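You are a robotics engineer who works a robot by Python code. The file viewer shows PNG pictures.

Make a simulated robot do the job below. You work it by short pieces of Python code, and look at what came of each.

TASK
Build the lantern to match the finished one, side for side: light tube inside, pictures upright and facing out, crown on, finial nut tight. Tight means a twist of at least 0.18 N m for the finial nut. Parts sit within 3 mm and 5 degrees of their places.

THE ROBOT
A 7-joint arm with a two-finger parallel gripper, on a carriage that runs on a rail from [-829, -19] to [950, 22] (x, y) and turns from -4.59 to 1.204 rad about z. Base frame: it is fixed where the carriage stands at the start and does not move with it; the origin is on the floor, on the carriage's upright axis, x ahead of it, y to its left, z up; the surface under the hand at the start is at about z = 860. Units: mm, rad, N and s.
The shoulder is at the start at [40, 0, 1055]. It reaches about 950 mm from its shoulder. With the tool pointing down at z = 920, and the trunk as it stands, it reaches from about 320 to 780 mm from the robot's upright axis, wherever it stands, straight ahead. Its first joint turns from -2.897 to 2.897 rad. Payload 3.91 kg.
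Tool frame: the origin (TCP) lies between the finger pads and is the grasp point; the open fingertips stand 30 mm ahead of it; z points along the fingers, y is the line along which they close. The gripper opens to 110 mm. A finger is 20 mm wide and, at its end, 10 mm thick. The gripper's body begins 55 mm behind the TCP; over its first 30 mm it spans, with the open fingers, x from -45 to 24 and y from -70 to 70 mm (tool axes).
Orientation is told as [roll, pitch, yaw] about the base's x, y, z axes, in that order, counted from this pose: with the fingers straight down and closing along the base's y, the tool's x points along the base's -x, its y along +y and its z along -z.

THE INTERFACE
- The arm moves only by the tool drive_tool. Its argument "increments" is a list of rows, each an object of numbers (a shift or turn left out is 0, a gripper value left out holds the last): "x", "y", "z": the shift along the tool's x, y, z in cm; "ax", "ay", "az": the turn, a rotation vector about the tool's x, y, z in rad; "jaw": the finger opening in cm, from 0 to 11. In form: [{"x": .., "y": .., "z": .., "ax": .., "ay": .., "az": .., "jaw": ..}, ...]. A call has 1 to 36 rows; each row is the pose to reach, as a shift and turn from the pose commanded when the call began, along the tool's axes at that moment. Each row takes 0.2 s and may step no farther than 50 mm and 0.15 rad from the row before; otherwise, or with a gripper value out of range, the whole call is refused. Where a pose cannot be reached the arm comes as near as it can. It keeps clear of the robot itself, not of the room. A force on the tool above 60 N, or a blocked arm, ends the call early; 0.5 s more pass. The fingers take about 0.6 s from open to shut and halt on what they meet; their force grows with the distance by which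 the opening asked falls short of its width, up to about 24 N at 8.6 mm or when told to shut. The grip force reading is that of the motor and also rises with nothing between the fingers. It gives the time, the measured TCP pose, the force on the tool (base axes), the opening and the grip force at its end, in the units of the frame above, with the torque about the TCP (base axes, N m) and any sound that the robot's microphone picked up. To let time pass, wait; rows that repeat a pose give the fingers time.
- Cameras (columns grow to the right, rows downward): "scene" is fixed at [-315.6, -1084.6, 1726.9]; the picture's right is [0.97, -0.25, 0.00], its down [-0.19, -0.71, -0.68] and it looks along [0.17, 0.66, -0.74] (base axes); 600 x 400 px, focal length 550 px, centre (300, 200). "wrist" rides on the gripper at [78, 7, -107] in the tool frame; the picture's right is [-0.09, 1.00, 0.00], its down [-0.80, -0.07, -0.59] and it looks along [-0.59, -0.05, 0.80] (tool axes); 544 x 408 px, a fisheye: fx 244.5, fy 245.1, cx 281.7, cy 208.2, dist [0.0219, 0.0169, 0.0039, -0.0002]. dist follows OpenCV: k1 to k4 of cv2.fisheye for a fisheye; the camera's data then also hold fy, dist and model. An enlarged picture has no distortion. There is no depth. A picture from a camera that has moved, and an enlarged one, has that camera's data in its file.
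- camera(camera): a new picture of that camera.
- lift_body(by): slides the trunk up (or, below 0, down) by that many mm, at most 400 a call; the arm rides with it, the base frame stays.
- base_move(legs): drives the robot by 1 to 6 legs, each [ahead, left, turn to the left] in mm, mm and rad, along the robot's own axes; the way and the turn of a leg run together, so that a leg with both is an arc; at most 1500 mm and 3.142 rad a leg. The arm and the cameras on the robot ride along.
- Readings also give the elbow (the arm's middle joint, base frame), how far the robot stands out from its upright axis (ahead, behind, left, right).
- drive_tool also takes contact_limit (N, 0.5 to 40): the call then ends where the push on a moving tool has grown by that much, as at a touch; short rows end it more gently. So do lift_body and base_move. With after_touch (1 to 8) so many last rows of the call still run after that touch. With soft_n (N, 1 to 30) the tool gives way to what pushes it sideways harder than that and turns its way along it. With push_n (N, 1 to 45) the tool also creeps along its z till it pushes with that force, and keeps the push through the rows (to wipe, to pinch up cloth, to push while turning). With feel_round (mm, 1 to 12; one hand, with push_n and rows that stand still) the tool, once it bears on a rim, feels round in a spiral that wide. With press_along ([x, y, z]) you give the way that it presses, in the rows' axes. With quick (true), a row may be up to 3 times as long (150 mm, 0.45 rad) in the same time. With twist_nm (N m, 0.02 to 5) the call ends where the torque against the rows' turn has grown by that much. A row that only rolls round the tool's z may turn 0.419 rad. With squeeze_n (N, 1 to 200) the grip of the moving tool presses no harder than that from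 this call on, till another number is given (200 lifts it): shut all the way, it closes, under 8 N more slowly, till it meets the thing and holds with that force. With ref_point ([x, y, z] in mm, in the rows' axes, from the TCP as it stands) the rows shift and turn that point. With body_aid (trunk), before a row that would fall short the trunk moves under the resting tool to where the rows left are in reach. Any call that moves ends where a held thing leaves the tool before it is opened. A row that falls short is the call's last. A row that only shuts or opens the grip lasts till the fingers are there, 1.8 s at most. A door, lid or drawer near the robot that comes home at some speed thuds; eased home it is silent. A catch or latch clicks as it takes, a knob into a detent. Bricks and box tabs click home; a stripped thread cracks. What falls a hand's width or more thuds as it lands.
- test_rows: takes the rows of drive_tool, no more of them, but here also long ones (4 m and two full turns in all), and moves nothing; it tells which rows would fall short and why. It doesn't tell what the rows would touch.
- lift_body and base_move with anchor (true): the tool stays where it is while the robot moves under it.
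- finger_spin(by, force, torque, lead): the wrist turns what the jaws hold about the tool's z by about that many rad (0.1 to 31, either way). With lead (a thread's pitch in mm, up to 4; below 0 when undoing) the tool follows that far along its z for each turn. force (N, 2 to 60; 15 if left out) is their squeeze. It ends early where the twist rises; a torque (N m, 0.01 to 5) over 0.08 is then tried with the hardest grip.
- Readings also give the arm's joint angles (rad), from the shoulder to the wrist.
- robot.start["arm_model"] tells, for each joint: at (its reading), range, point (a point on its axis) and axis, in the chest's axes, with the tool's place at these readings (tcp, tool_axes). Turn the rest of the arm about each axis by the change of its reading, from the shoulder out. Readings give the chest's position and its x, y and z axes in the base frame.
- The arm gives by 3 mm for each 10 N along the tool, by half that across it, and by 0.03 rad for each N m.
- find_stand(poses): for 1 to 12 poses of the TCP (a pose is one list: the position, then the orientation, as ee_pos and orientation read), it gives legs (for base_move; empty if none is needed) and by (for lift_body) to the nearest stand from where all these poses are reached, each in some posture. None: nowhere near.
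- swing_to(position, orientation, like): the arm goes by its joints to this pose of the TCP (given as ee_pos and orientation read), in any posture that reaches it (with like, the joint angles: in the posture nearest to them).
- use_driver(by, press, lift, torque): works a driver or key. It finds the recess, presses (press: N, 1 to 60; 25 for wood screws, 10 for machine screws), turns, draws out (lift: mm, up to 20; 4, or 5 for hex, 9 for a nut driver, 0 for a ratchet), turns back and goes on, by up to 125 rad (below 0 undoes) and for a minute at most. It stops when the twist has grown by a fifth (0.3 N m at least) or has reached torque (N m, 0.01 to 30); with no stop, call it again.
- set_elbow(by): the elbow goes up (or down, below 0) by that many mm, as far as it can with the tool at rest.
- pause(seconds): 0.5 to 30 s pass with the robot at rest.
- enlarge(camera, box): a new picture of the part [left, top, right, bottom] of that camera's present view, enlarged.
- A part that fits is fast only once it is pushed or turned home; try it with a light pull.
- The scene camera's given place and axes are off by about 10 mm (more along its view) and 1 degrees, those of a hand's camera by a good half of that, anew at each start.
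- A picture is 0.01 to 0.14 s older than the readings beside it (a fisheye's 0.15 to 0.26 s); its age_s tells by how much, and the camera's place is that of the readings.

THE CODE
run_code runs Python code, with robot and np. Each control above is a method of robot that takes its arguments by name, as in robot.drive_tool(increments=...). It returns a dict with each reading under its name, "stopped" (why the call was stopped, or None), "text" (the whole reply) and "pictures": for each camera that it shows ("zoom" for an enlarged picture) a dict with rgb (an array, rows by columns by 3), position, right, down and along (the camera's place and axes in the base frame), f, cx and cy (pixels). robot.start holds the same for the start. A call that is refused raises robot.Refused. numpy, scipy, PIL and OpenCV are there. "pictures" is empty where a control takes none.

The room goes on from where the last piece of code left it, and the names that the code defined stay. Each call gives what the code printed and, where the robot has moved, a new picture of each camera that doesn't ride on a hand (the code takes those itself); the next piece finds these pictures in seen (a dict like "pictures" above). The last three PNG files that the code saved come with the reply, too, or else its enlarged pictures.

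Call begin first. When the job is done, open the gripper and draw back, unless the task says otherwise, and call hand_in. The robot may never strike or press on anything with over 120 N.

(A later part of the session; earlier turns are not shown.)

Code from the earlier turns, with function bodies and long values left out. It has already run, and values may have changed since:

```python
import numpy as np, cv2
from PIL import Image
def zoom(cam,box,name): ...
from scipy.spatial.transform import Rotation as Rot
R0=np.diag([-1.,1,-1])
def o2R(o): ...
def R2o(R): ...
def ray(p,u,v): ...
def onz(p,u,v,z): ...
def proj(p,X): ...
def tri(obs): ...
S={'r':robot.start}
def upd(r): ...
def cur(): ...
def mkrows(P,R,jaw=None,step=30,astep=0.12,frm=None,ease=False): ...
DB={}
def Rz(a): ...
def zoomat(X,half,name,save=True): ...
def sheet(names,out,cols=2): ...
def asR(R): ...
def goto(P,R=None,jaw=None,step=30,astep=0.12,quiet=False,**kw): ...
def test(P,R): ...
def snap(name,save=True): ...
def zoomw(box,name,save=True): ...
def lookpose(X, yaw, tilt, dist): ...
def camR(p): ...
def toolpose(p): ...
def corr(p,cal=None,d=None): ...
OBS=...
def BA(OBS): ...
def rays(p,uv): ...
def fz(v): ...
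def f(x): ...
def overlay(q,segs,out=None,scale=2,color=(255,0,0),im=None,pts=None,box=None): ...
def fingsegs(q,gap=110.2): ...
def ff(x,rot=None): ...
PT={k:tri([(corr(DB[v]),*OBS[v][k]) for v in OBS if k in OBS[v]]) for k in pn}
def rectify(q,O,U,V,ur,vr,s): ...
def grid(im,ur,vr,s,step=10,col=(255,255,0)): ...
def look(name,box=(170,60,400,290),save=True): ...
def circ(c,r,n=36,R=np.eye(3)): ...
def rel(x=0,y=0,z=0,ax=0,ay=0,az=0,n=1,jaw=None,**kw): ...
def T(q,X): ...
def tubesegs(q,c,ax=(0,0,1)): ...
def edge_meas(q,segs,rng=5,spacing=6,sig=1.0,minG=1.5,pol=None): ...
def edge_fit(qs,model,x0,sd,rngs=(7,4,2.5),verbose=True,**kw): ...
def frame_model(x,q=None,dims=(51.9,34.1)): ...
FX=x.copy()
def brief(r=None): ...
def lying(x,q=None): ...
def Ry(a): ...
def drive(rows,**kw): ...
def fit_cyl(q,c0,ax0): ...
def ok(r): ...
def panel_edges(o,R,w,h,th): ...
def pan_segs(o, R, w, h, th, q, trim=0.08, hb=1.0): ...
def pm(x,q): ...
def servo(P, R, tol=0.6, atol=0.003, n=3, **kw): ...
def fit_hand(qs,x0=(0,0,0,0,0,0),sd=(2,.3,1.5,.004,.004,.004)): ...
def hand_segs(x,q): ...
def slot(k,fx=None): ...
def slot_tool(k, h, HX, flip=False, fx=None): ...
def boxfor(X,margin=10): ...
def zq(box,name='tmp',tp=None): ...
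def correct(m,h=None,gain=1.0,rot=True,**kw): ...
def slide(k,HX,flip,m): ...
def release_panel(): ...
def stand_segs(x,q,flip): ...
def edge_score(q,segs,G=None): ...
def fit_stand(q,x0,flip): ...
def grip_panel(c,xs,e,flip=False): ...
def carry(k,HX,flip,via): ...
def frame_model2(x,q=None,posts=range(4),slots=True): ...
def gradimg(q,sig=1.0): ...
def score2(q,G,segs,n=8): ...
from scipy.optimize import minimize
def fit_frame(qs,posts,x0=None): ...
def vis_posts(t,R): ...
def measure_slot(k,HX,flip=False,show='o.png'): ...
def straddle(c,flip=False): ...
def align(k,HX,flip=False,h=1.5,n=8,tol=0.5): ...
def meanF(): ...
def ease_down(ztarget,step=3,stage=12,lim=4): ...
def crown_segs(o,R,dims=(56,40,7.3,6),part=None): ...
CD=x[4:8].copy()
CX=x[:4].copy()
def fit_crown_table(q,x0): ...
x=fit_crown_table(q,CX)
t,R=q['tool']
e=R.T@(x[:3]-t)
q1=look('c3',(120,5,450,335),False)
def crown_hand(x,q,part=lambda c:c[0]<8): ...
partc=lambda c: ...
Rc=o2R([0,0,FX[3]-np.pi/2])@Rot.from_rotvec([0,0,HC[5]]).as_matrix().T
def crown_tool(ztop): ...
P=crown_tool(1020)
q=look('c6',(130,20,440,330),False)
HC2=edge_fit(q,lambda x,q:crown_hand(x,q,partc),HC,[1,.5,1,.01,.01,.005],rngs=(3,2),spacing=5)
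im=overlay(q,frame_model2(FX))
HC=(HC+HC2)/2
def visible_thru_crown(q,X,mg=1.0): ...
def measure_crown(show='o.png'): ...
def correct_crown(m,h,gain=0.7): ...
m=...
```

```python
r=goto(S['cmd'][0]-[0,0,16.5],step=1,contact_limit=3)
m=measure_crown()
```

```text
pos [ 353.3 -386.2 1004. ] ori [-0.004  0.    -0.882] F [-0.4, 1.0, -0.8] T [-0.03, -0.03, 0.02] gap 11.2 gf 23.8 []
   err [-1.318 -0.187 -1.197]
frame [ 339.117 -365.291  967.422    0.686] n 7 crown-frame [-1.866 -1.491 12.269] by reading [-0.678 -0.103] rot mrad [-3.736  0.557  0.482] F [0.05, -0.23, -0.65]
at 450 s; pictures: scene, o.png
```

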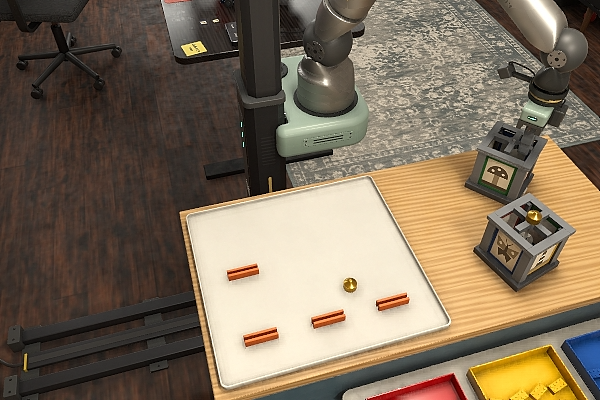

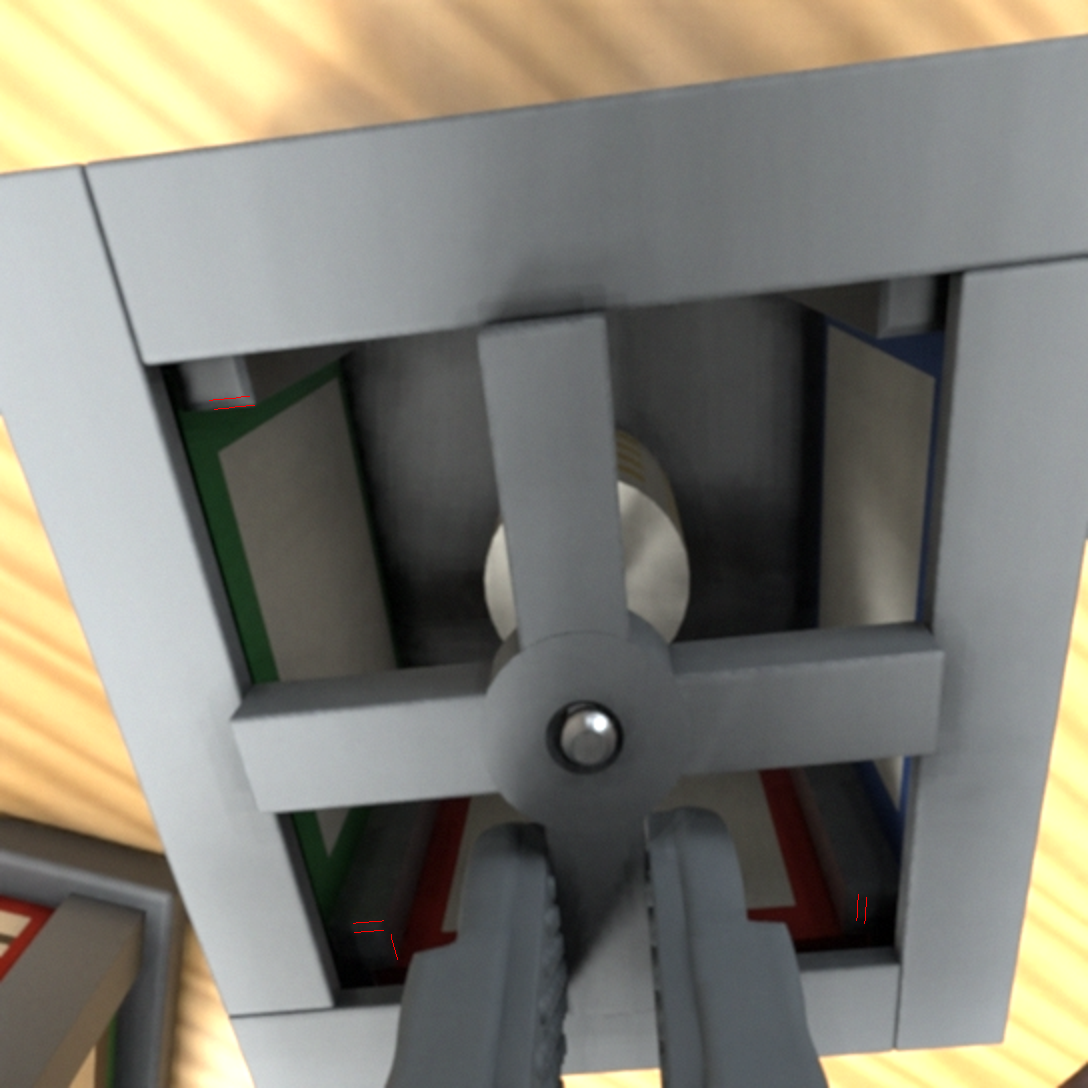

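```python
rel(y=0.5)
r=goto(S['cmd'][0]-[0,0,10],step=0.8,contact_limit=3.5)
q=look('c7',(130,20,440,330),False)
HC3=edge_fit(q,lambda x,q:crown_hand(x,q,partc),HC,[1,.5,1,.01,.01,.005],rngs=(3,2),spacing=5)
print('ring top',T(q,HC3[:3]))
Image.fromarray(q['rgb']).resize((1088,1088),Image.BICUBIC).save('o.png')
z=zoom('scene',[450,115,570,205],'z1.png')
```

```text
pos [ 353.5 -386.1 1004.1] ori [-0.004  0.    -0.882] F [-0.1, 0.0, -0.9] T [-0.02, -0.03, 0.01] gap 11.2 gf 24.3 []
pos [ 354.  -384.5  998.6] ori [-0.002  0.002 -0.882] F [-0.2, -0.2, 0.0] T [0.07, 0.01, -0.02] gap 11.2 gf 23.6 ["stopped in row 13: the force on the tool changed by as much as was asked; the commanded pose now lies on the row's line, as far along as the tool got"]
   err [-1.003  1.195  0.   ]
c7 tool [ 354.934 -386.463  997.743] [-0.003  0.001 -0.881] vs cmd [-0.069 -0.768 -0.857] F [0.09, -0.1, 0.52]
  fit [25.854 -0.124 24.704 -0.    -0.003 -0.   ] n 304 rms 0.44
ring top [ 338.316 -366.616  973.072]
at 454 s; pictures: scene, o.png, z1.png
```

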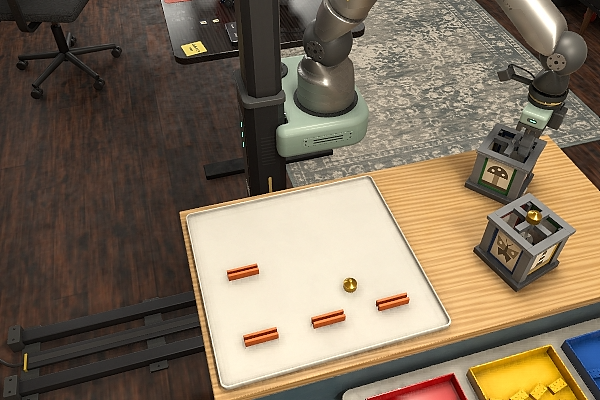

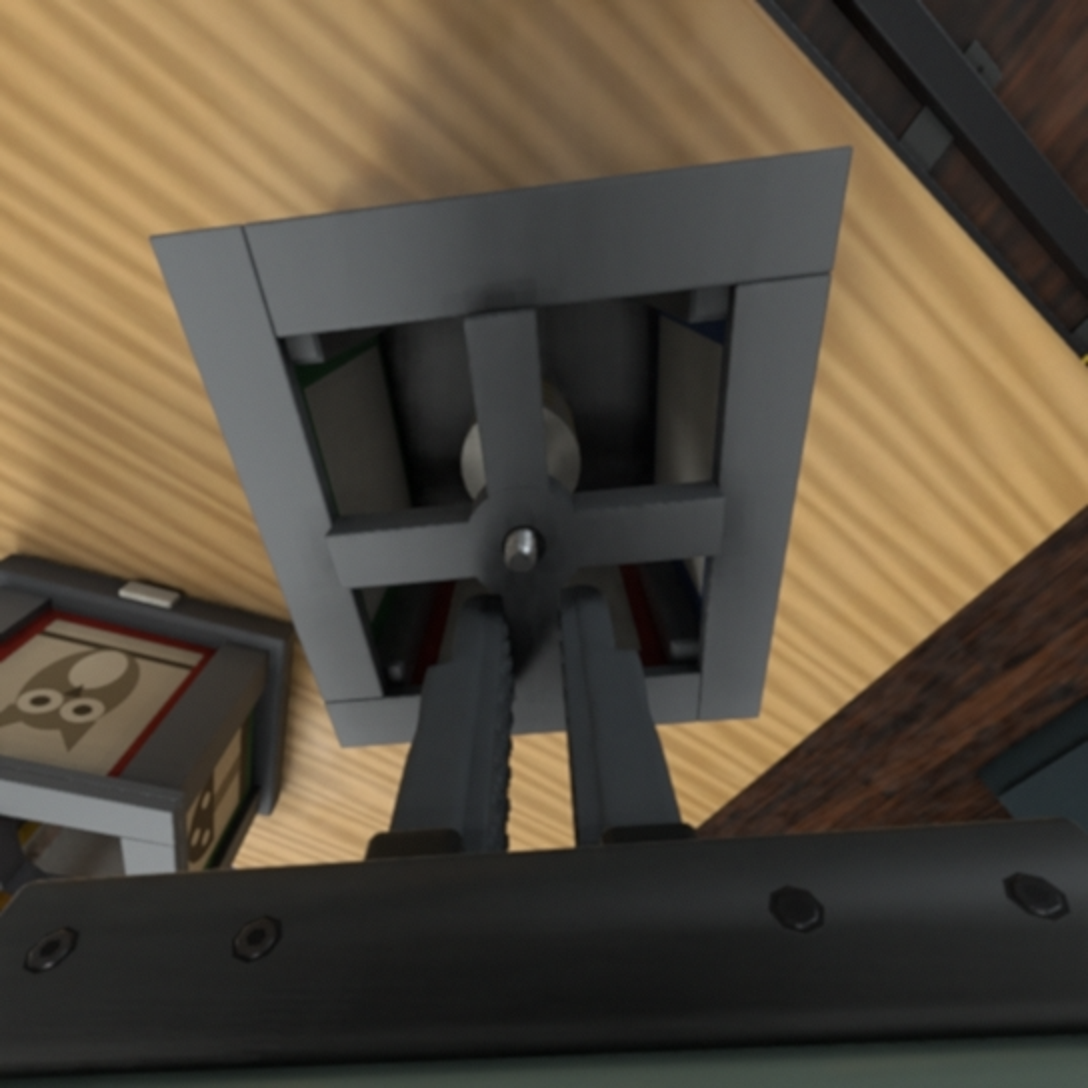

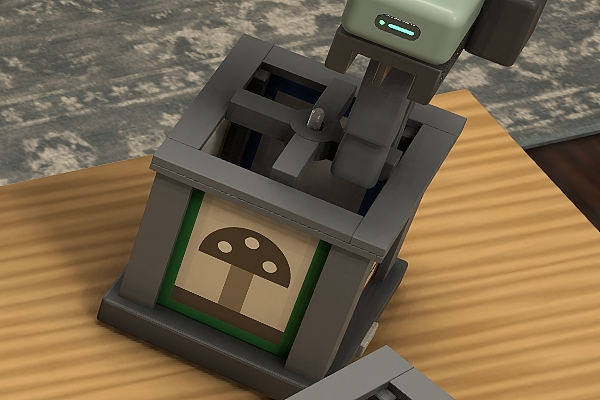

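```python
rel(jaw=26,n=2)
ok(goto(S['cmd'][0]+[0,0,35],step=8,contact_limit=4))
ok(goto([FX[0],FX[1],1065],step=15,jaw=70))
q=look('c8',(170,40,400,270),False)
def crown6(x,q,part=None): return crown_segs(x[:3],Rz(x[3])@Rot.from_rotvec([x[4],x[5],0]).as_matrix(),CD,part)
XC=edge_fit(q,crown6,[FX[0],FX[1],973.3,FX[3],0,0],[2,2,2,.02,.02,.02],rngs=(5,3,2),spacing=5)
a=overlay(q,crown6(XC,q),scale=1)
NU=PT['N'][0]
ok(goto([100,-480,1065],[0,0,0],step=30,jaw=50))
ok(goto([NU[0],NU[1],1000],step=30))
ok(goto([NU[0],NU[1],935],step=15))
upd(robot.pause(seconds=.5))
qn=zq(boxfor([NU-[0,0,10]],45),'n0')
def nut_segs(o,R=np.eye(3),r=12,h=13,H=20.3): return circ(o,r,R=R)+circ(o+R@[0,0,h],r,R=R)+circ(o+R@[0,0,H],2.3,R=R,n=12)
b=overlay(qn,nut_segs(np.array([NU[0],NU[1],864.9])),scale=1)
sheet([np.array(a),qn['rgb'],np.array(b)],'o.png',3)
```

```text
pos [ 354.6 -386.2  997.7] ori [-0.002  0.002 -0.882] F [-0.3, -0.6, -0.3] T [-0.02, 0.0, -0.03] gap 26.0 gf 0.0 []
pos [ 354.8 -383.4 1033.6] ori [-0.002  0.    -0.882] F [-0.1, -0.2, 0.0] T [-0.03, -0.02, -0.01] gap 26.0 gf 0.0 []
   err [-0.203  2.295  0.   ]
pos [ 338.  -367.1 1063. ] ori [-0.002 -0.002 -0.882] F [0.3, 0.1, -0.4] T [0.01, 0.01, 0.01] gap 70.3 gf 0.0 []
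   err [ 0.07 -0.42 -2.  ]
c8 tool [ 337.855 -366.844 1063.07 ] [-0.003  0.001 -0.881] vs cmd [-0.075 -0.164 -1.93 ] F [0.08, 0.1, -0.09]
  fit [ 338.567 -366.41   973.516    0.691    0.003   -0.003] n 301 rms 0.42
pos [  97.9 -479.9 1066.8] ori [0.004 0.007 0.003] F [-0.5, -0.1, -0.2] T [0.0, -0.01, -0.03] gap 50.3 gf 0.1 []
   err [-2.1  0.1  1.8]
pos [ -77.2 -546.3 1000.1] ori [0.003 0.008 0.   ] F [-0.3, 0.0, 0.4] T [-0.02, 0.0, -0.01] gap 50.3 gf 0.1 []
   err [-1.639  1.419  0.1  ]
pos [ -79.2 -548.2  937.3] ori [0.003 0.009 0.002] F [0.0, 1.1, -0.9] T [0.0, -0.03, 0.0] gap 50.3 gf 0.0 []
   err [-3.639 -0.481  2.3  ]
at 464 s; pictures: scene, o.png
```

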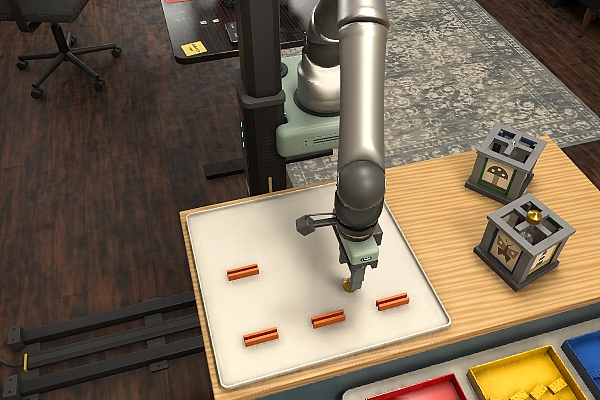

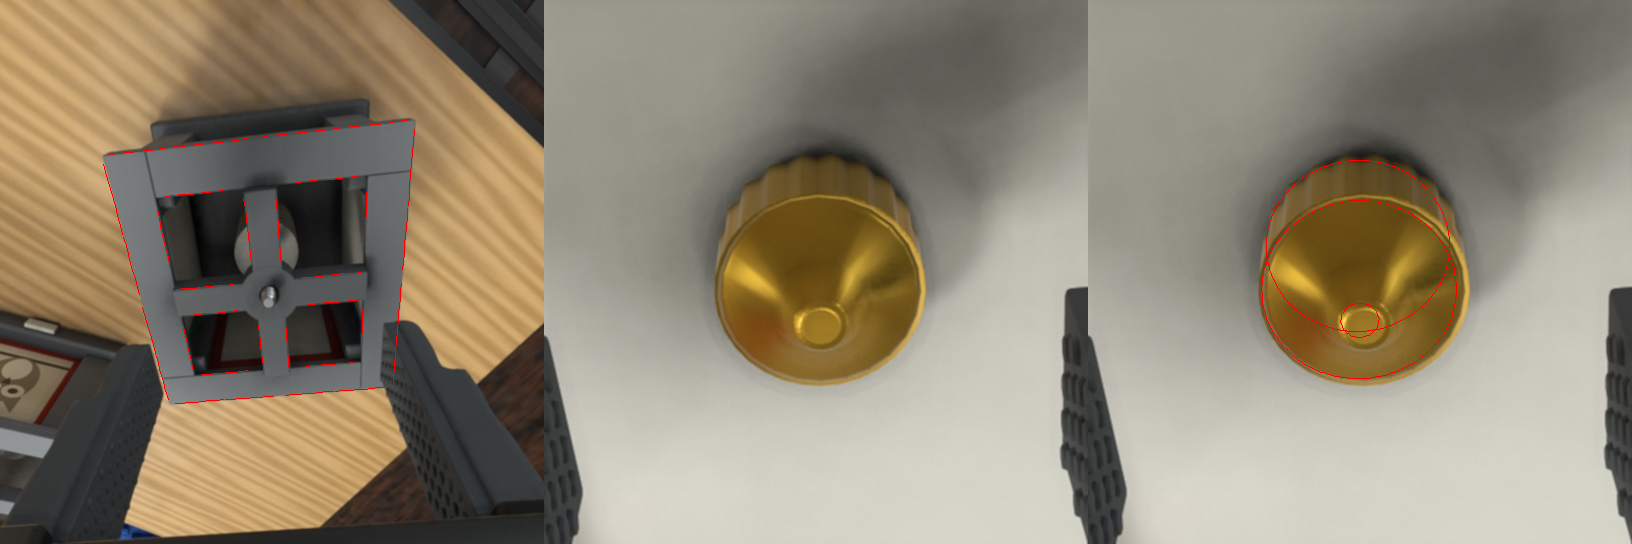

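```python
def rim_segs(o,R,r,n=36): return circ(o,r,R=R,n=n)
def fit_rim(q,o0,r0=12.9,zsd=0.05,rsd=0.3,sel=None):
    def mod(x,q):
        s=rim_segs(x[:3],q['tool'][1]@R0,x[3]); return [s[i] for i in (sel or range(36))]
    G=gradimg(q,1.2)
    _,dx,dy=max((score2(q,G,mod(np.r_[np.array(o0)+[dx,dy,0],r0],q),3),dx,dy) for dx in np.arange(-2.5,2.6,.25) for dy in np.arange(-2.5,2.6,.25))
    x=edge_fit(q,mod,np.r_[np.array(o0)+[dx,dy,0],r0],[1,1,zsd,rsd],rngs=(4,3),spacing=4)
    return x,mod(x,q)
farhalf=list(range(0,11))+list(range(25,36))
x,sg=fit_rim(qn,[NU[0],NU[1]+.5,878.3],sel=farhalf)
t,R=qn['tool']; Rg=o2R([0,0,0])
ok(goto(S['cmd'][0]+np.array([x[0],x[1],903])-t,Rg@R.T@S['cmd'][1],jaw=40,step=6,contact_limit=3))
for i in range(5):
    upd(robot.pause(seconds=.5)); qn=zq(boxfor([x[:3]],55),'n1')
    x,sg=fit_rim(qn,x[:3],x[3],sel=farhalf); t,R=qn['tool']; e=R.T@(x[:3]-t); print('rim in tool',e,'tool',t,R2o(R))
    if np.abs(e[:2]).max()<0.45 and abs(e[2]-19.3)<0.7: break
    ok(rel(x=e[0]*.7,y=e[1]*.7,z=(e[2]-19.3)*.9,n=3,contact_limit=3))
overlay(qn,sg+nut_segs(x[:3]-[0,0,13.4],r=12.9,h=13.4)[:36]+circ(x[:3]+[0,0,7],2.6),'o.png')
```

```text
fit [ -75.695 -547.182  878.3     12.963] n 88 rms 0.34
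pos [ -72.5 -547.2  900.1] ori [-0.001  0.001 -0.003] F [0.3, -0.1, 0.5] T [0.01, 0.0, -0.01] gap 40.2 gf 0.1 []
   err [ 0.266 -0.439 -0.059]
  fit [ -75.589 -547.758  878.3     12.943] n 88 rms 0.39
rim in tool [ 2.71  -0.356 22.686] tool [ -72.849 -547.399  900.982] [-0.     0.001 -0.002]
pos [ -75.6 -546.7  899.1] ori [-0.001  0.001 -0.003] F [0.7, 0.6, 0.1] T [-0.01, 0.02, -0.01] gap 40.2 gf 0.1 []
  fit [ -76.295 -546.996  878.301   12.975] n 88 rms 0.39
rim in tool [ 0.826  0.385 20.262] tool [ -75.458 -547.363  898.563] [-0.001  0.001 -0.002]
pos [ -75.8 -545.2  898.7] ori [-0.001  0.001 -0.003] F [0.0, -0.3, 0.7] T [-0.03, 0.01, 0.01] gap 40.2 gf 0.0 []
  fit [ -76.401 -546.804  878.301   12.961] n 88 rms 0.39
rim in tool [ 0.237 -0.793 20.065] tool [ -76.153 -546.     898.366] [-0.001  0.    -0.002]
pos [ -76.4 -546.   897.9] ori [-0.001  0.001 -0.003] F [-0.4, -0.1, -0.3] T [0.0, 0.02, -0.02] gap 40.2 gf 0.1 []
  fit [ -75.48  -546.926  878.301   12.958] n 84 rms 0.37
rim in tool [-0.729 -1.037 19.993] tool [ -76.186 -545.874  898.293] [-0.001  0.001 -0.002]
pos [ -76.1 -546.9  896.2] ori [-0.001  0.001 -0.003] F [0.5, -0.2, 0.5] T [-0.02, 0.02, 0.01] gap 40.2 gf 0.1 []
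  fit [ -76.177 -547.258  878.301   12.91 ] n 88 rms 0.4
rim in tool [ 0.252  0.193 18.757] tool [ -75.914 -547.445  897.058] [-0.     0.001 -0.002]
at 472 s; pictures: scene, o.png
```

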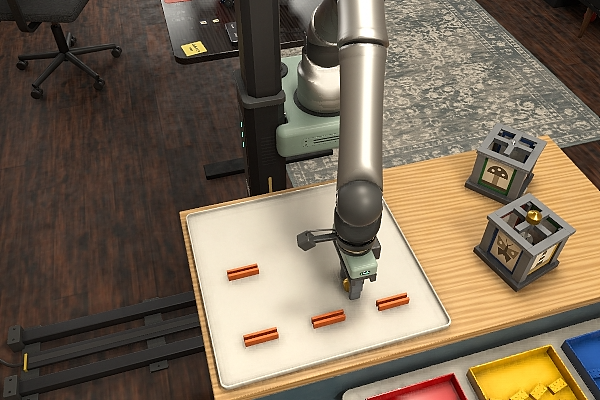

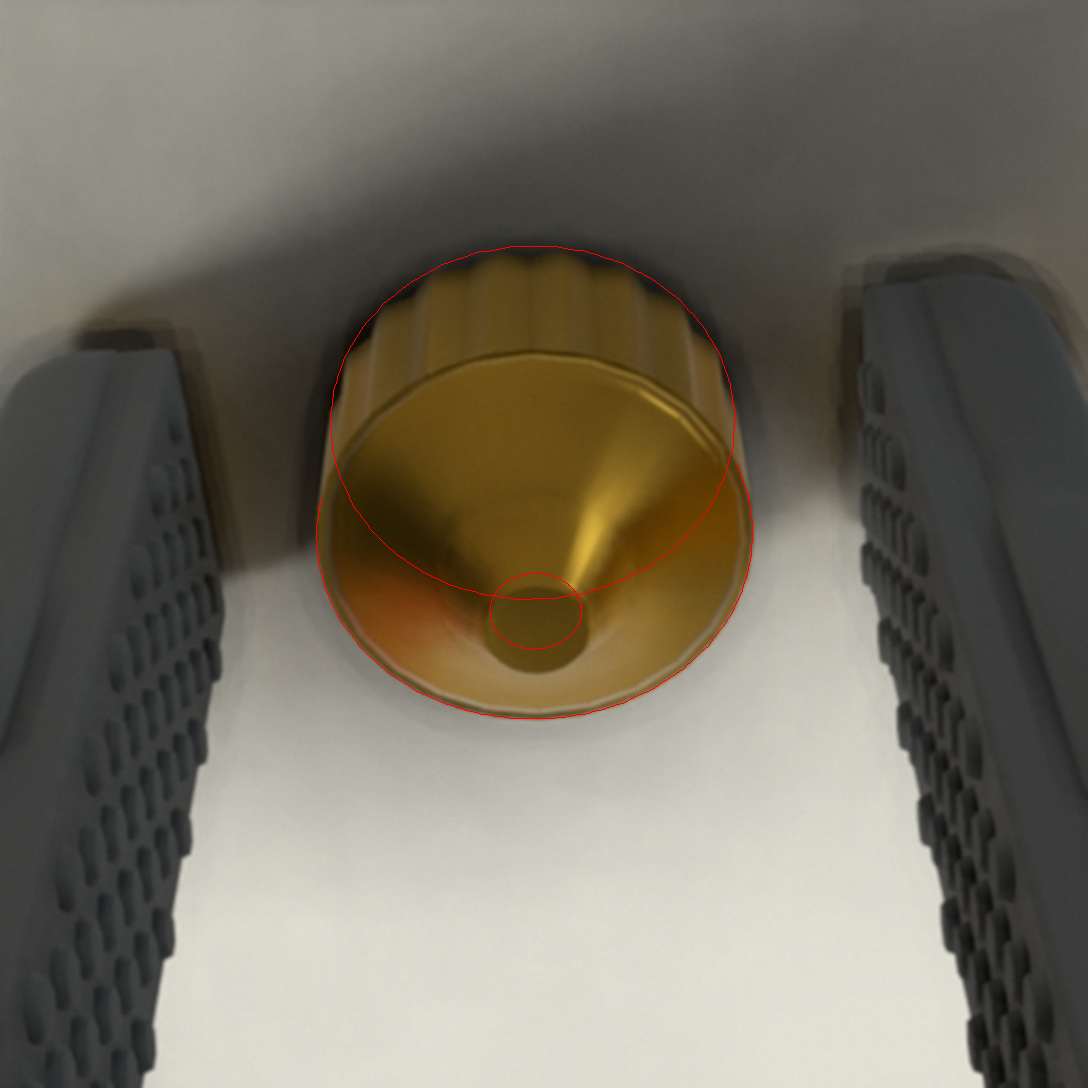

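```python
t,R=qn['tool']; print('tip',R.T@(onz(qn,267.7,314.3,885.4)-t), tri([(qn,267.7,314.3),(corr(DB['n0']),276,326)]+[(corr(DB[v]),*OBS[v]['N']) for v in OBS if 'N' in OBS[v]]))
rel(jaw=31); rel(jaw=0,n=2)
BOXN=(227,135,337,245)
q1=look('n2',BOXN,False)
ok(rel(z=-8,n=3))
drive([dict(x=x,y=y) for x,y in[(1.2,0),(0,0),(-1.2,0),(0,0),(0,1.2),(0,0),(0,-1.2),(0,0)]]); brief()
robot.pause(seconds=3)
q2=look('n3',BOXN,False)
sheet(['n2','n3'],'o.png')
```

```text
tip [-0.873  0.101 11.657] (array([ -75.551, -547.509,  885.694]), [0.31, 0.51, 0.25, 0.55, 0.04, 0.52, 0.1, 0.97])
pos [ -76.2 -546.9  896.2] ori [-0.001  0.001 -0.003] F [-0.7, 0.7, 0.0] T [0.0, -0.02, -0.01] gap 31.5 gf 0.0 []
pos [ -76.2 -546.9  896.1] ori [-0.001  0.001 -0.003] F [0.0, -0.8, 0.5] T [-0.03, -0.03, 0.0] gap 25.1 gf 23.8 []
n2 tool [ -75.915 -547.441  896.956] [-0.     0.001 -0.002] vs cmd [-1.063  0.594  2.038] F [-0.21, -0.25, -0.16]
pos [ -76.8 -548.   905.1] ori [-0.001  0.001 -0.003] F [0.0, 0.1, -0.3] T [0.02, -0.02, 0.03] gap 25.1 gf 24.3 []
pos [ -75.2 -547.   904.8] ori [-0.003 -0.006  0.   ] F [0.6, 0.4, -0.9] T [0.01, 0.01, -0.02] gap 25.1 gf 24.2 []
n3 tool [ -75.328 -546.569  905.182] [-0.001 -0.006  0.001] vs cmd [-0.407  1.447  2.264] F [-0.11, 0.38, -0.96]
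at 480 s; pictures: scene, o.png
```

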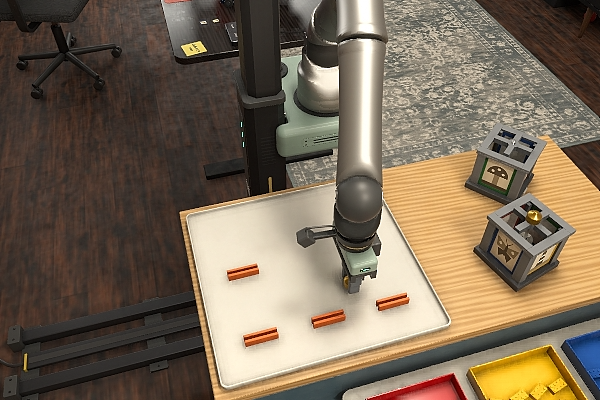

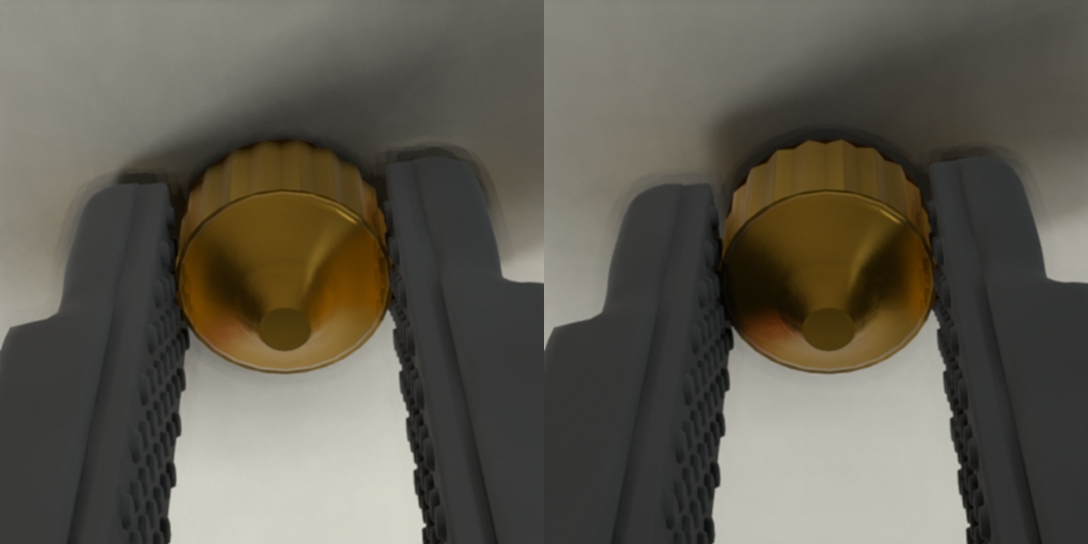

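```python
ok(goto([-70,-540,925],step=10))
ok(goto([150,-410,925],[0,0,-0.1],step=14))
q3=look('n4',BOXN,False)
ok(goto([150,-410,1045],step=14))
ok(goto([FX[0],FX[1],1045],step=14))
ok(goto([FX[0],FX[1],1027],step=5,contact_limit=3))
print(S['r']['joint angles'])
q4=look('n5',BOXN,False)
def fit_crown_now(show=None,x0=None):
    upd(robot.pause(seconds=.5))
    q=zq(boxfor([XC[:3]+Rz(XC[3]+k*np.pi/2)@[56,56,0] for k in range(4)],4))
    t,R=q['tool']; c=R.T@(q['position']-t); gap=S['r']['finger_gap']
    def free(X):
        p=R.T@(X-t)
        for z in np.arange(-60,34,3.):
            s=(z-c[2])/(p[2]-c[2]); w=c+s*(p-c)
            if abs(w[0])<12 and abs(w[1])<gap/2+(12 if z>10 else 18): return False
            if z<-50 and w[0]<28: return False
        for z in(980,990,1002):
            s=(z-q['position'][2])/(X[2]-q['position'][2]); w=q['position']+s*(X-q['position'])
            if np.hypot(*(w[:2]-XC[:2]))<14.5: return False
        return True
    x0=XC if x0 is None else x0
    keep=[i for i,(a,b) in enumerate(crown6(x0,q)) if free(a) and free(b) and free((a+b)/2)]
    mod=lambda x,q:[s for i,s in enumerate(crown6(x,q)) if i in keep]
    G=gradimg(q); _,dx,dy=max((score2(q,G,mod(x0+[dx,dy,0,0,0,0],q)),dx,dy) for dx in np.arange(-2.5,2.6,.5) for dy in np.arange(-2.5,2.6,.5))
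    x=edge_fit(q,mod,x0+[dx,dy,0,0,0,0],[1,1,1,.01,.002,.002],rngs=(3,2),spacing=5)
    if show: overlay(q,mod(x,q),show)
    return q,x
q,x=fit_crown_now('o.png')
sheet(['n3','n4','n5'],'h.png',3)
t,R=q['tool']; print('crown centre in tool',R.T@(x[:3]-t),R2o(R))
```

```text
pos [ -70.8 -538.7  926.5] ori [-0.001 -0.006  0.   ] F [-0.1, -0.8, -1.1] T [0.0, -0.04, -0.01] gap 25.1 gf 24.2 []
   err [-0.8  1.3  1.5]
pos [ 149.6 -408.7  926.9] ori [-0.004  0.008 -0.099] F [-0.7, -0.1, -0.4] T [0.0, -0.01, -0.03] gap 25.1 gf 24.4 []
   err [-0.4  1.3  1.9]
n4 tool [ 149.717 -408.503  926.39 ] [-0.003  0.008 -0.099] vs cmd [-0.283  1.497  1.39 ] F [-0.15, -0.13, -0.53]
pos [ 150.  -408.5 1045.8] ori [-0.004  0.008 -0.099] F [-0.5, 0.6, -0.1] T [0.0, -0.03, 0.02] gap 25.1 gf 23.9 []
   err [0.  1.5 0.8]
pos [ 337.4 -366.1 1045.7] ori [-0.004  0.008 -0.099] F [0.1, -0.3, -1.3] T [-0.02, 0.01, -0.01] gap 25.1 gf 23.9 []
   err [-0.53  0.58  0.7 ]
pos [ 337.7 -366.2 1027.9] ori [-0.004  0.008 -0.099] F [-0.5, 0.1, -1.1] T [0.01, -0.01, -0.03] gap 25.1 gf 23.7 []
   err [-0.23  0.48  0.9 ]
[0.86, 0.319, -0.03, 1.854, 0.002, 0.972, -0.791]
n5 tool [ 338.087 -366.478 1027.516] [-0.003  0.008 -0.099] vs cmd [0.157 0.201 0.516] F [0.31, 0.24, -0.82]
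  fit [ 338.778 -365.932  973.795    0.693    0.002   -0.002] n 227 rms 0.43
crown centre in tool [-1.039  0.775 53.762] [-0.003  0.008 -0.099]
at 494 s; pictures: scene, o.png, h.png
```

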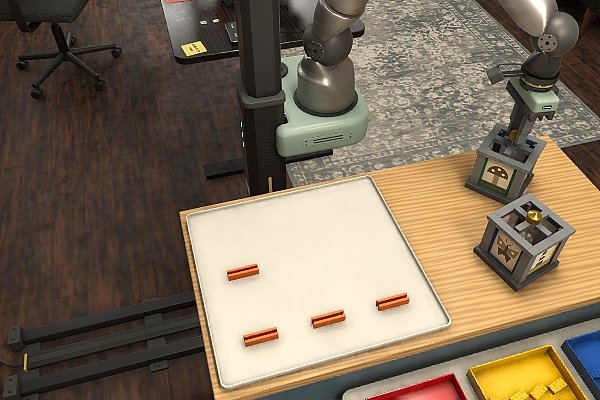

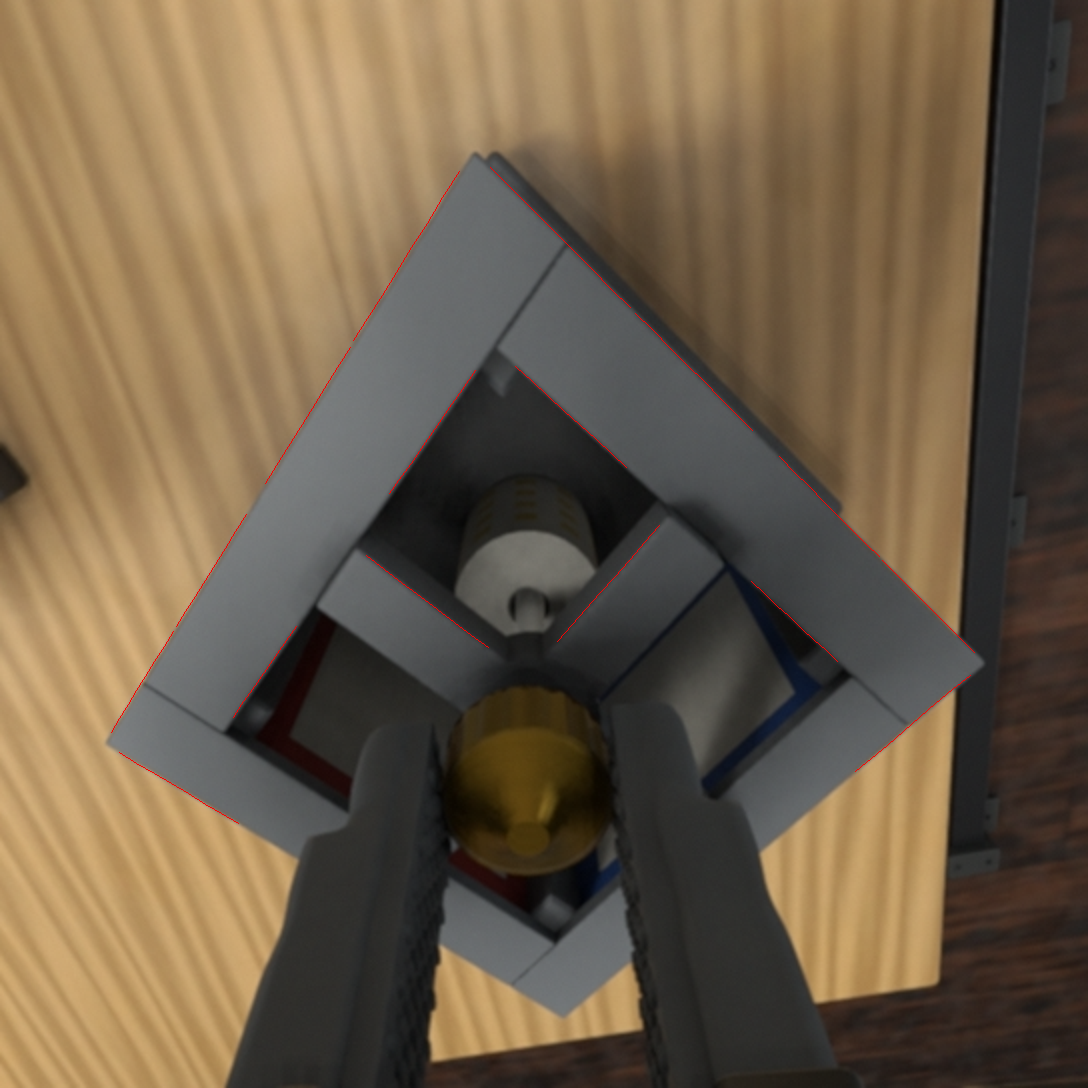

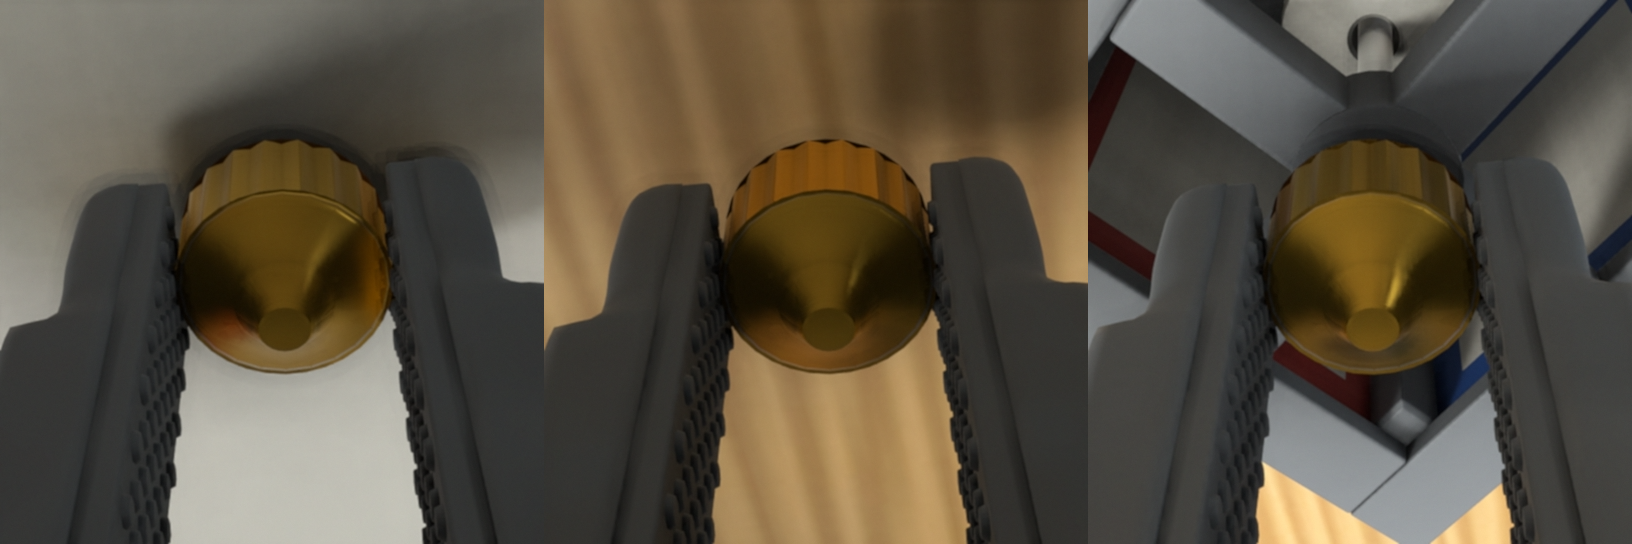

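```python
q8=corr(DB['c8'])
im=rectify(q8,[XC[0],XC[1],XC[2]+15.4],[1,0,0],[0,1,0],(-10,10),(-10,10),25)
im=grid(im,(-10,10),(-10,10),25,step=2); cv2.circle(im,(250,250),2,(255,0,0),-1)
Image.fromarray(im).save('h.png')
ok(goto([FX[0],FX[1],1032],step=5))
ok(goto([FX[0],FX[1],1032],[0,0,1.65],astep=0.12)); print(S['r']['joint angles'])
q,x=fit_crown_now('o.png')
t,R=q['tool']; print('crown centre in tool',R.T@(x[:3]-t),R2o(R))
```

```text
pos [ 336.9 -365.6 1033.7] ori [-0.003  0.008 -0.099] F [0.8, -0.2, -0.5] T [0.0, 0.03, 0.01] gap 25.1 gf 24.1 []
   err [-1.03  1.08  1.7 ]
pos [ 338.8 -366.9 1032.7] ori [ 0.007 -0.002  1.651] F [0.5, 0.6, -1.1] T [-0.03, -0.03, -0.01] gap 25.1 gf 23.7 []
   err [ 0.87 -0.22  0.7 ]
[1.091, 0.323, 0.25, 1.847, -0.101, 0.99, -2.449]
  fit [ 338.611 -366.902  974.05     0.689    0.001    0.001] n 264 rms 0.47
crown centre in tool [ 0.629 -0.762 58.308] [ 0.009 -0.002  1.648]
at 498 s; pictures: scene, h.png, o.png
```

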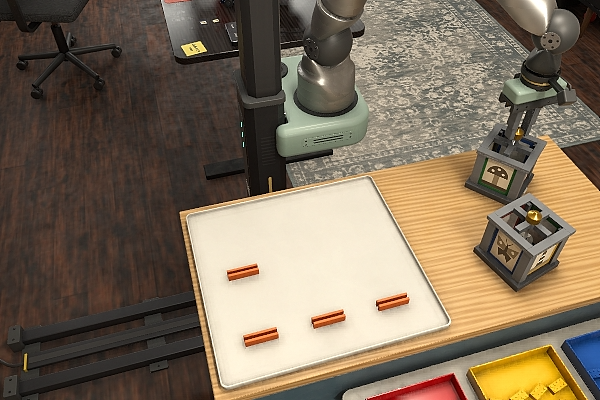

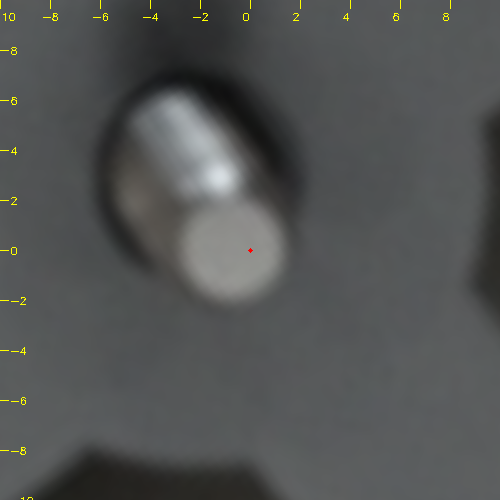

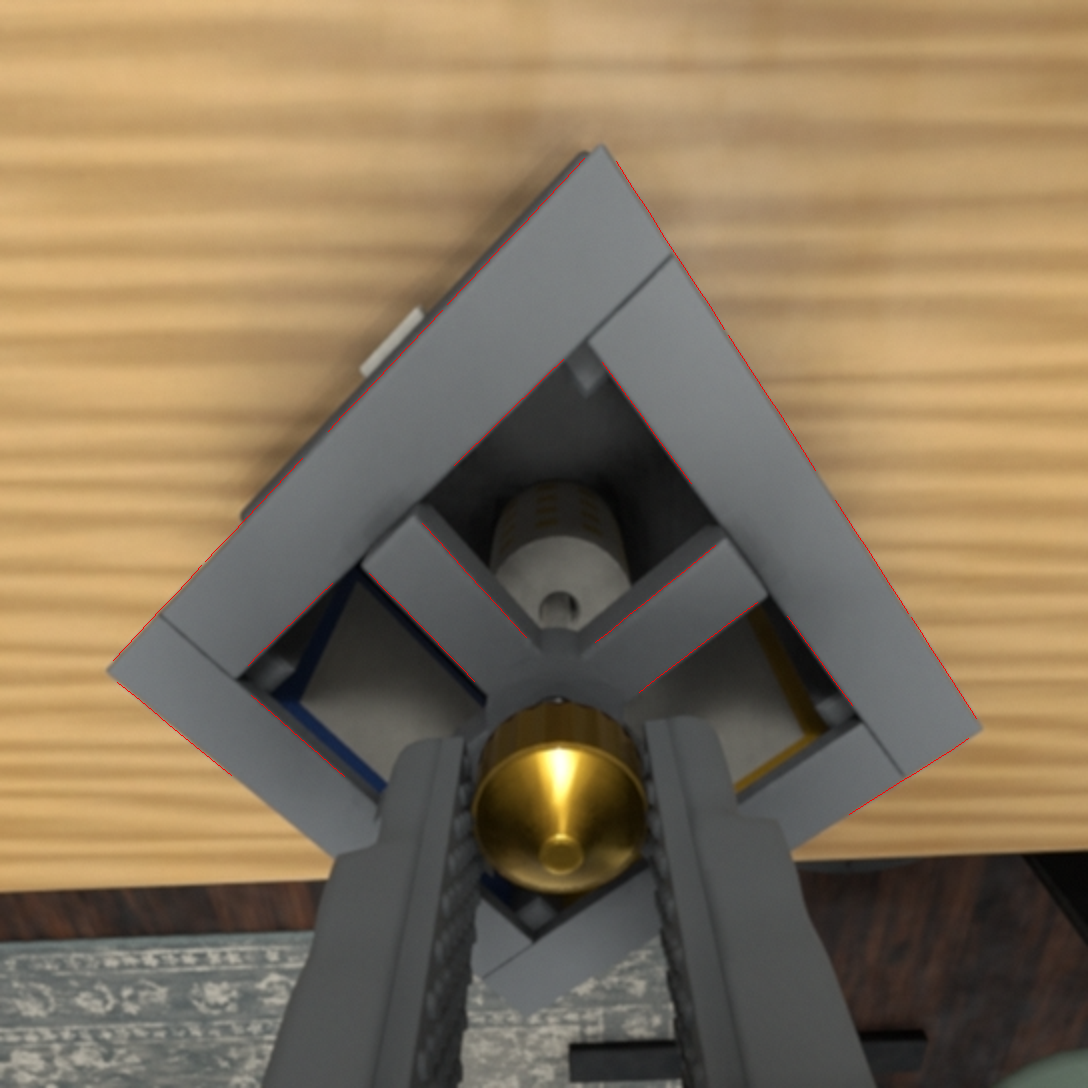

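```python
NB=np.array([-0.6,0.1,32.1])
def measure_nut(show=None):
    q,x=fit_crown_now(show); t,R=q['tool']
    err=t+R@NB-(x[:3]+[-0.65,0,15.4]); tilt=np.cross(R[:,2],[0,0,-1])
    print('nut-rod',err,'tilt mrad',tilt[:2]*1000,'tool',t,'yaw',round(R2o(R)[2],3),'F',S['r'].get('mean force'))
    return err,tilt
for i in range(8):
    err,tilt=measure_nut()
    if np.abs(err[:2]).max()<0.4 and abs(err[2]-2)<1.2 and np.abs(tilt).max()<0.007: break
    g=0.7; d=-err*g; d[2]=(2-err[2])*0.9
    dR=Rot.from_rotvec(tilt*(g if np.abs(tilt).max()>0.005 else 0)).as_matrix(); p0,Rc=S['cmd']; piv=p0+Rc@NB
    ok(goto(piv+dR@(p0-piv)+d,dR@Rc,step=2,quiet=True,contact_limit=3))
else: raise RuntimeError('not aligned')
r=goto(S['cmd'][0]-[0,0,8],step=0.7,contact_limit=2.5)
err,tilt=measure_nut('o.png')
z=zoom('scene',[485,115,545,155],'z1.png')
```

```text
fit [ 338.581 -366.856  974.035    0.69     0.001    0.001] n 263 rms 0.47
nut-rod [-0.077  1.087 10.83 ] tilt mrad [-0.819 -9.005] tool [ 338.288 -366.386 1032.362] yaw 1.648 F [-0.28, -0.3, -0.51]
  fit [ 338.147 -366.852  973.498    0.69     0.001   -0.001] n 248 rms 0.42
nut-rod [-0.72   0.561  3.418] tilt mrad [2.939 0.28 ] tool [ 336.914 -366.788 1024.417] yaw 1.648 F [0.12, -0.18, -0.48]
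  fit [ 339.053 -366.384  973.185    0.691    0.001   -0.001] n 215 rms 0.41
nut-rod [-1.005 -0.397  1.285] tilt mrad [2.82  0.439] tool [ 337.531 -367.281 1021.972] yaw 1.649 F [-0.3, 0.18, -0.63]
  fit [ 339.115 -367.706  973.414    0.69     0.001   -0.001] n 222 rms 0.42
nut-rod [0.348 0.354 2.17 ] tilt mrad [2.481 0.489] tool [ 338.943 -367.863 1023.085] yaw 1.648 F [0.0, 0.15, -0.74]
pos [ 337.7 -365.8 1017.6] ori [-0.001  0.003  1.648] F [-0.8, 1.4, -0.1] T [0.01, 0.01, 0.03] gap 25.1 gf 24.0 ["stopped in row 10: the force on the tool changed by as much as was asked; the commanded pose now lies on the row's line, as far along as the tool got"]
   err [-1.289  1.737  0.   ]
  fit [ 338.225 -366.916  973.717    0.69     0.001   -0.002] n 222 rms 0.43
nut-rod [-0.373  0.691 -3.921] tilt mrad [ 2.164 -0.201] tool [ 337.354 -366.746 1017.297] yaw 1.648 F [-2.03, 1.69, -0.59]
at 505 s; pictures: scene, o.png, z1.png
```

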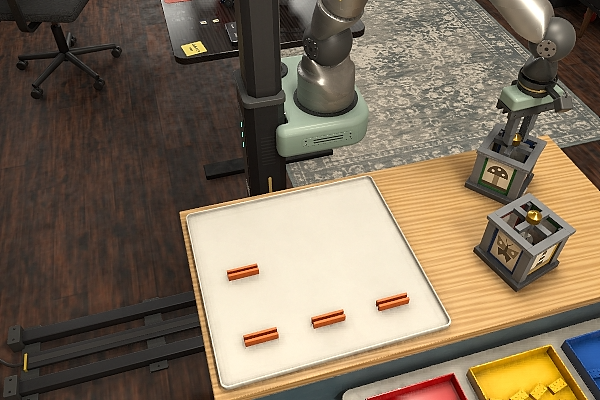

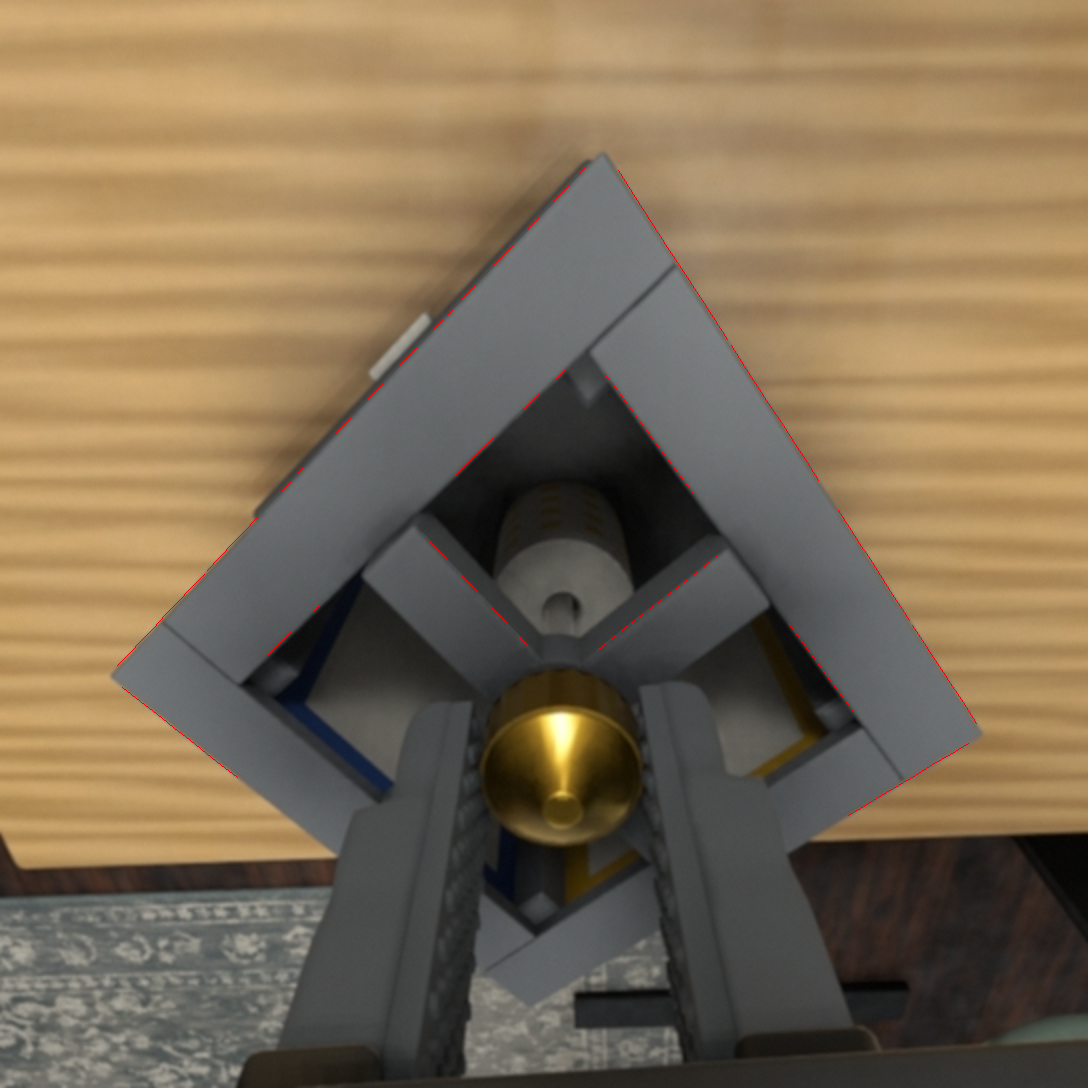

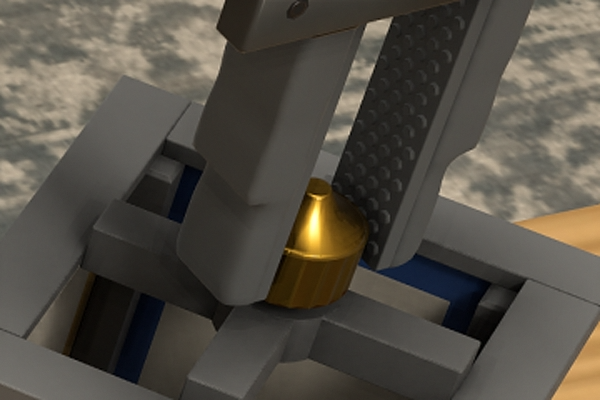

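```python
def relieve(n=3,thr=1.0):
    for i in range(n):
        F=meanF()
        if np.hypot(*F[:2])<thr: break
        goto(S['cmd'][0]+[*np.clip(F[:2]*0.22,-1,1),0],quiet=True)
    print('F',F)
relieve()
r=goto(S['cmd'][0]-[0,0,4],step=0.5,contact_limit=3)
err,tilt=measure_nut()
def turn(a,n,lead=0,**kw):
    p0,Rc=S['cmd']
    rows=[dict(az=float(a*i/n),z=float(lead*a*i/n/(2*np.pi)/10)) for i in range(1,n+1)]
    r=upd(robot.drive_tool(increments=rows,ref_point=[float(NB[0]),float(NB[1]),0.],**kw))
    if r['stopped'] or 'push_n' in kw or 'soft_n' in kw: S['cmd']=cur()
    else:
        Rn=Rc@Rz(a); o=NB*[1,1,0]; S['cmd']=(p0+Rc@o-Rn@o+Rc[:,2]*lead*a/(2*np.pi),Rn)
    brief(r); print('   q7',r['joint angles'][6]); return r
```

```text
F [-0.74  0.01 -0.05]
pos [ 337.6 -365.8 1017.6] ori [-0.001  0.003  1.648] F [0.7, -0.2, 0.0] T [-0.01, -0.02, 0.0] gap 25.1 gf 24.0 ["stopped in row 3: the force on the tool changed by as much as was asked; the commanded pose now lies on the row's line, as far along as the tool got"]
   err [-0.172  1.051  0.   ]
  fit [ 338.22  -366.835  973.76     0.69     0.001   -0.002] n 221 rms 0.43
nut-rod [-0.369  0.666 -3.934] tilt mrad [2.682 1.632] tool [ 337.295 -366.674 1017.328] yaw 1.648 F [1.28, -0.3, 0.35]
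at 509 s; pictures: scene, 938_zoom.png
```

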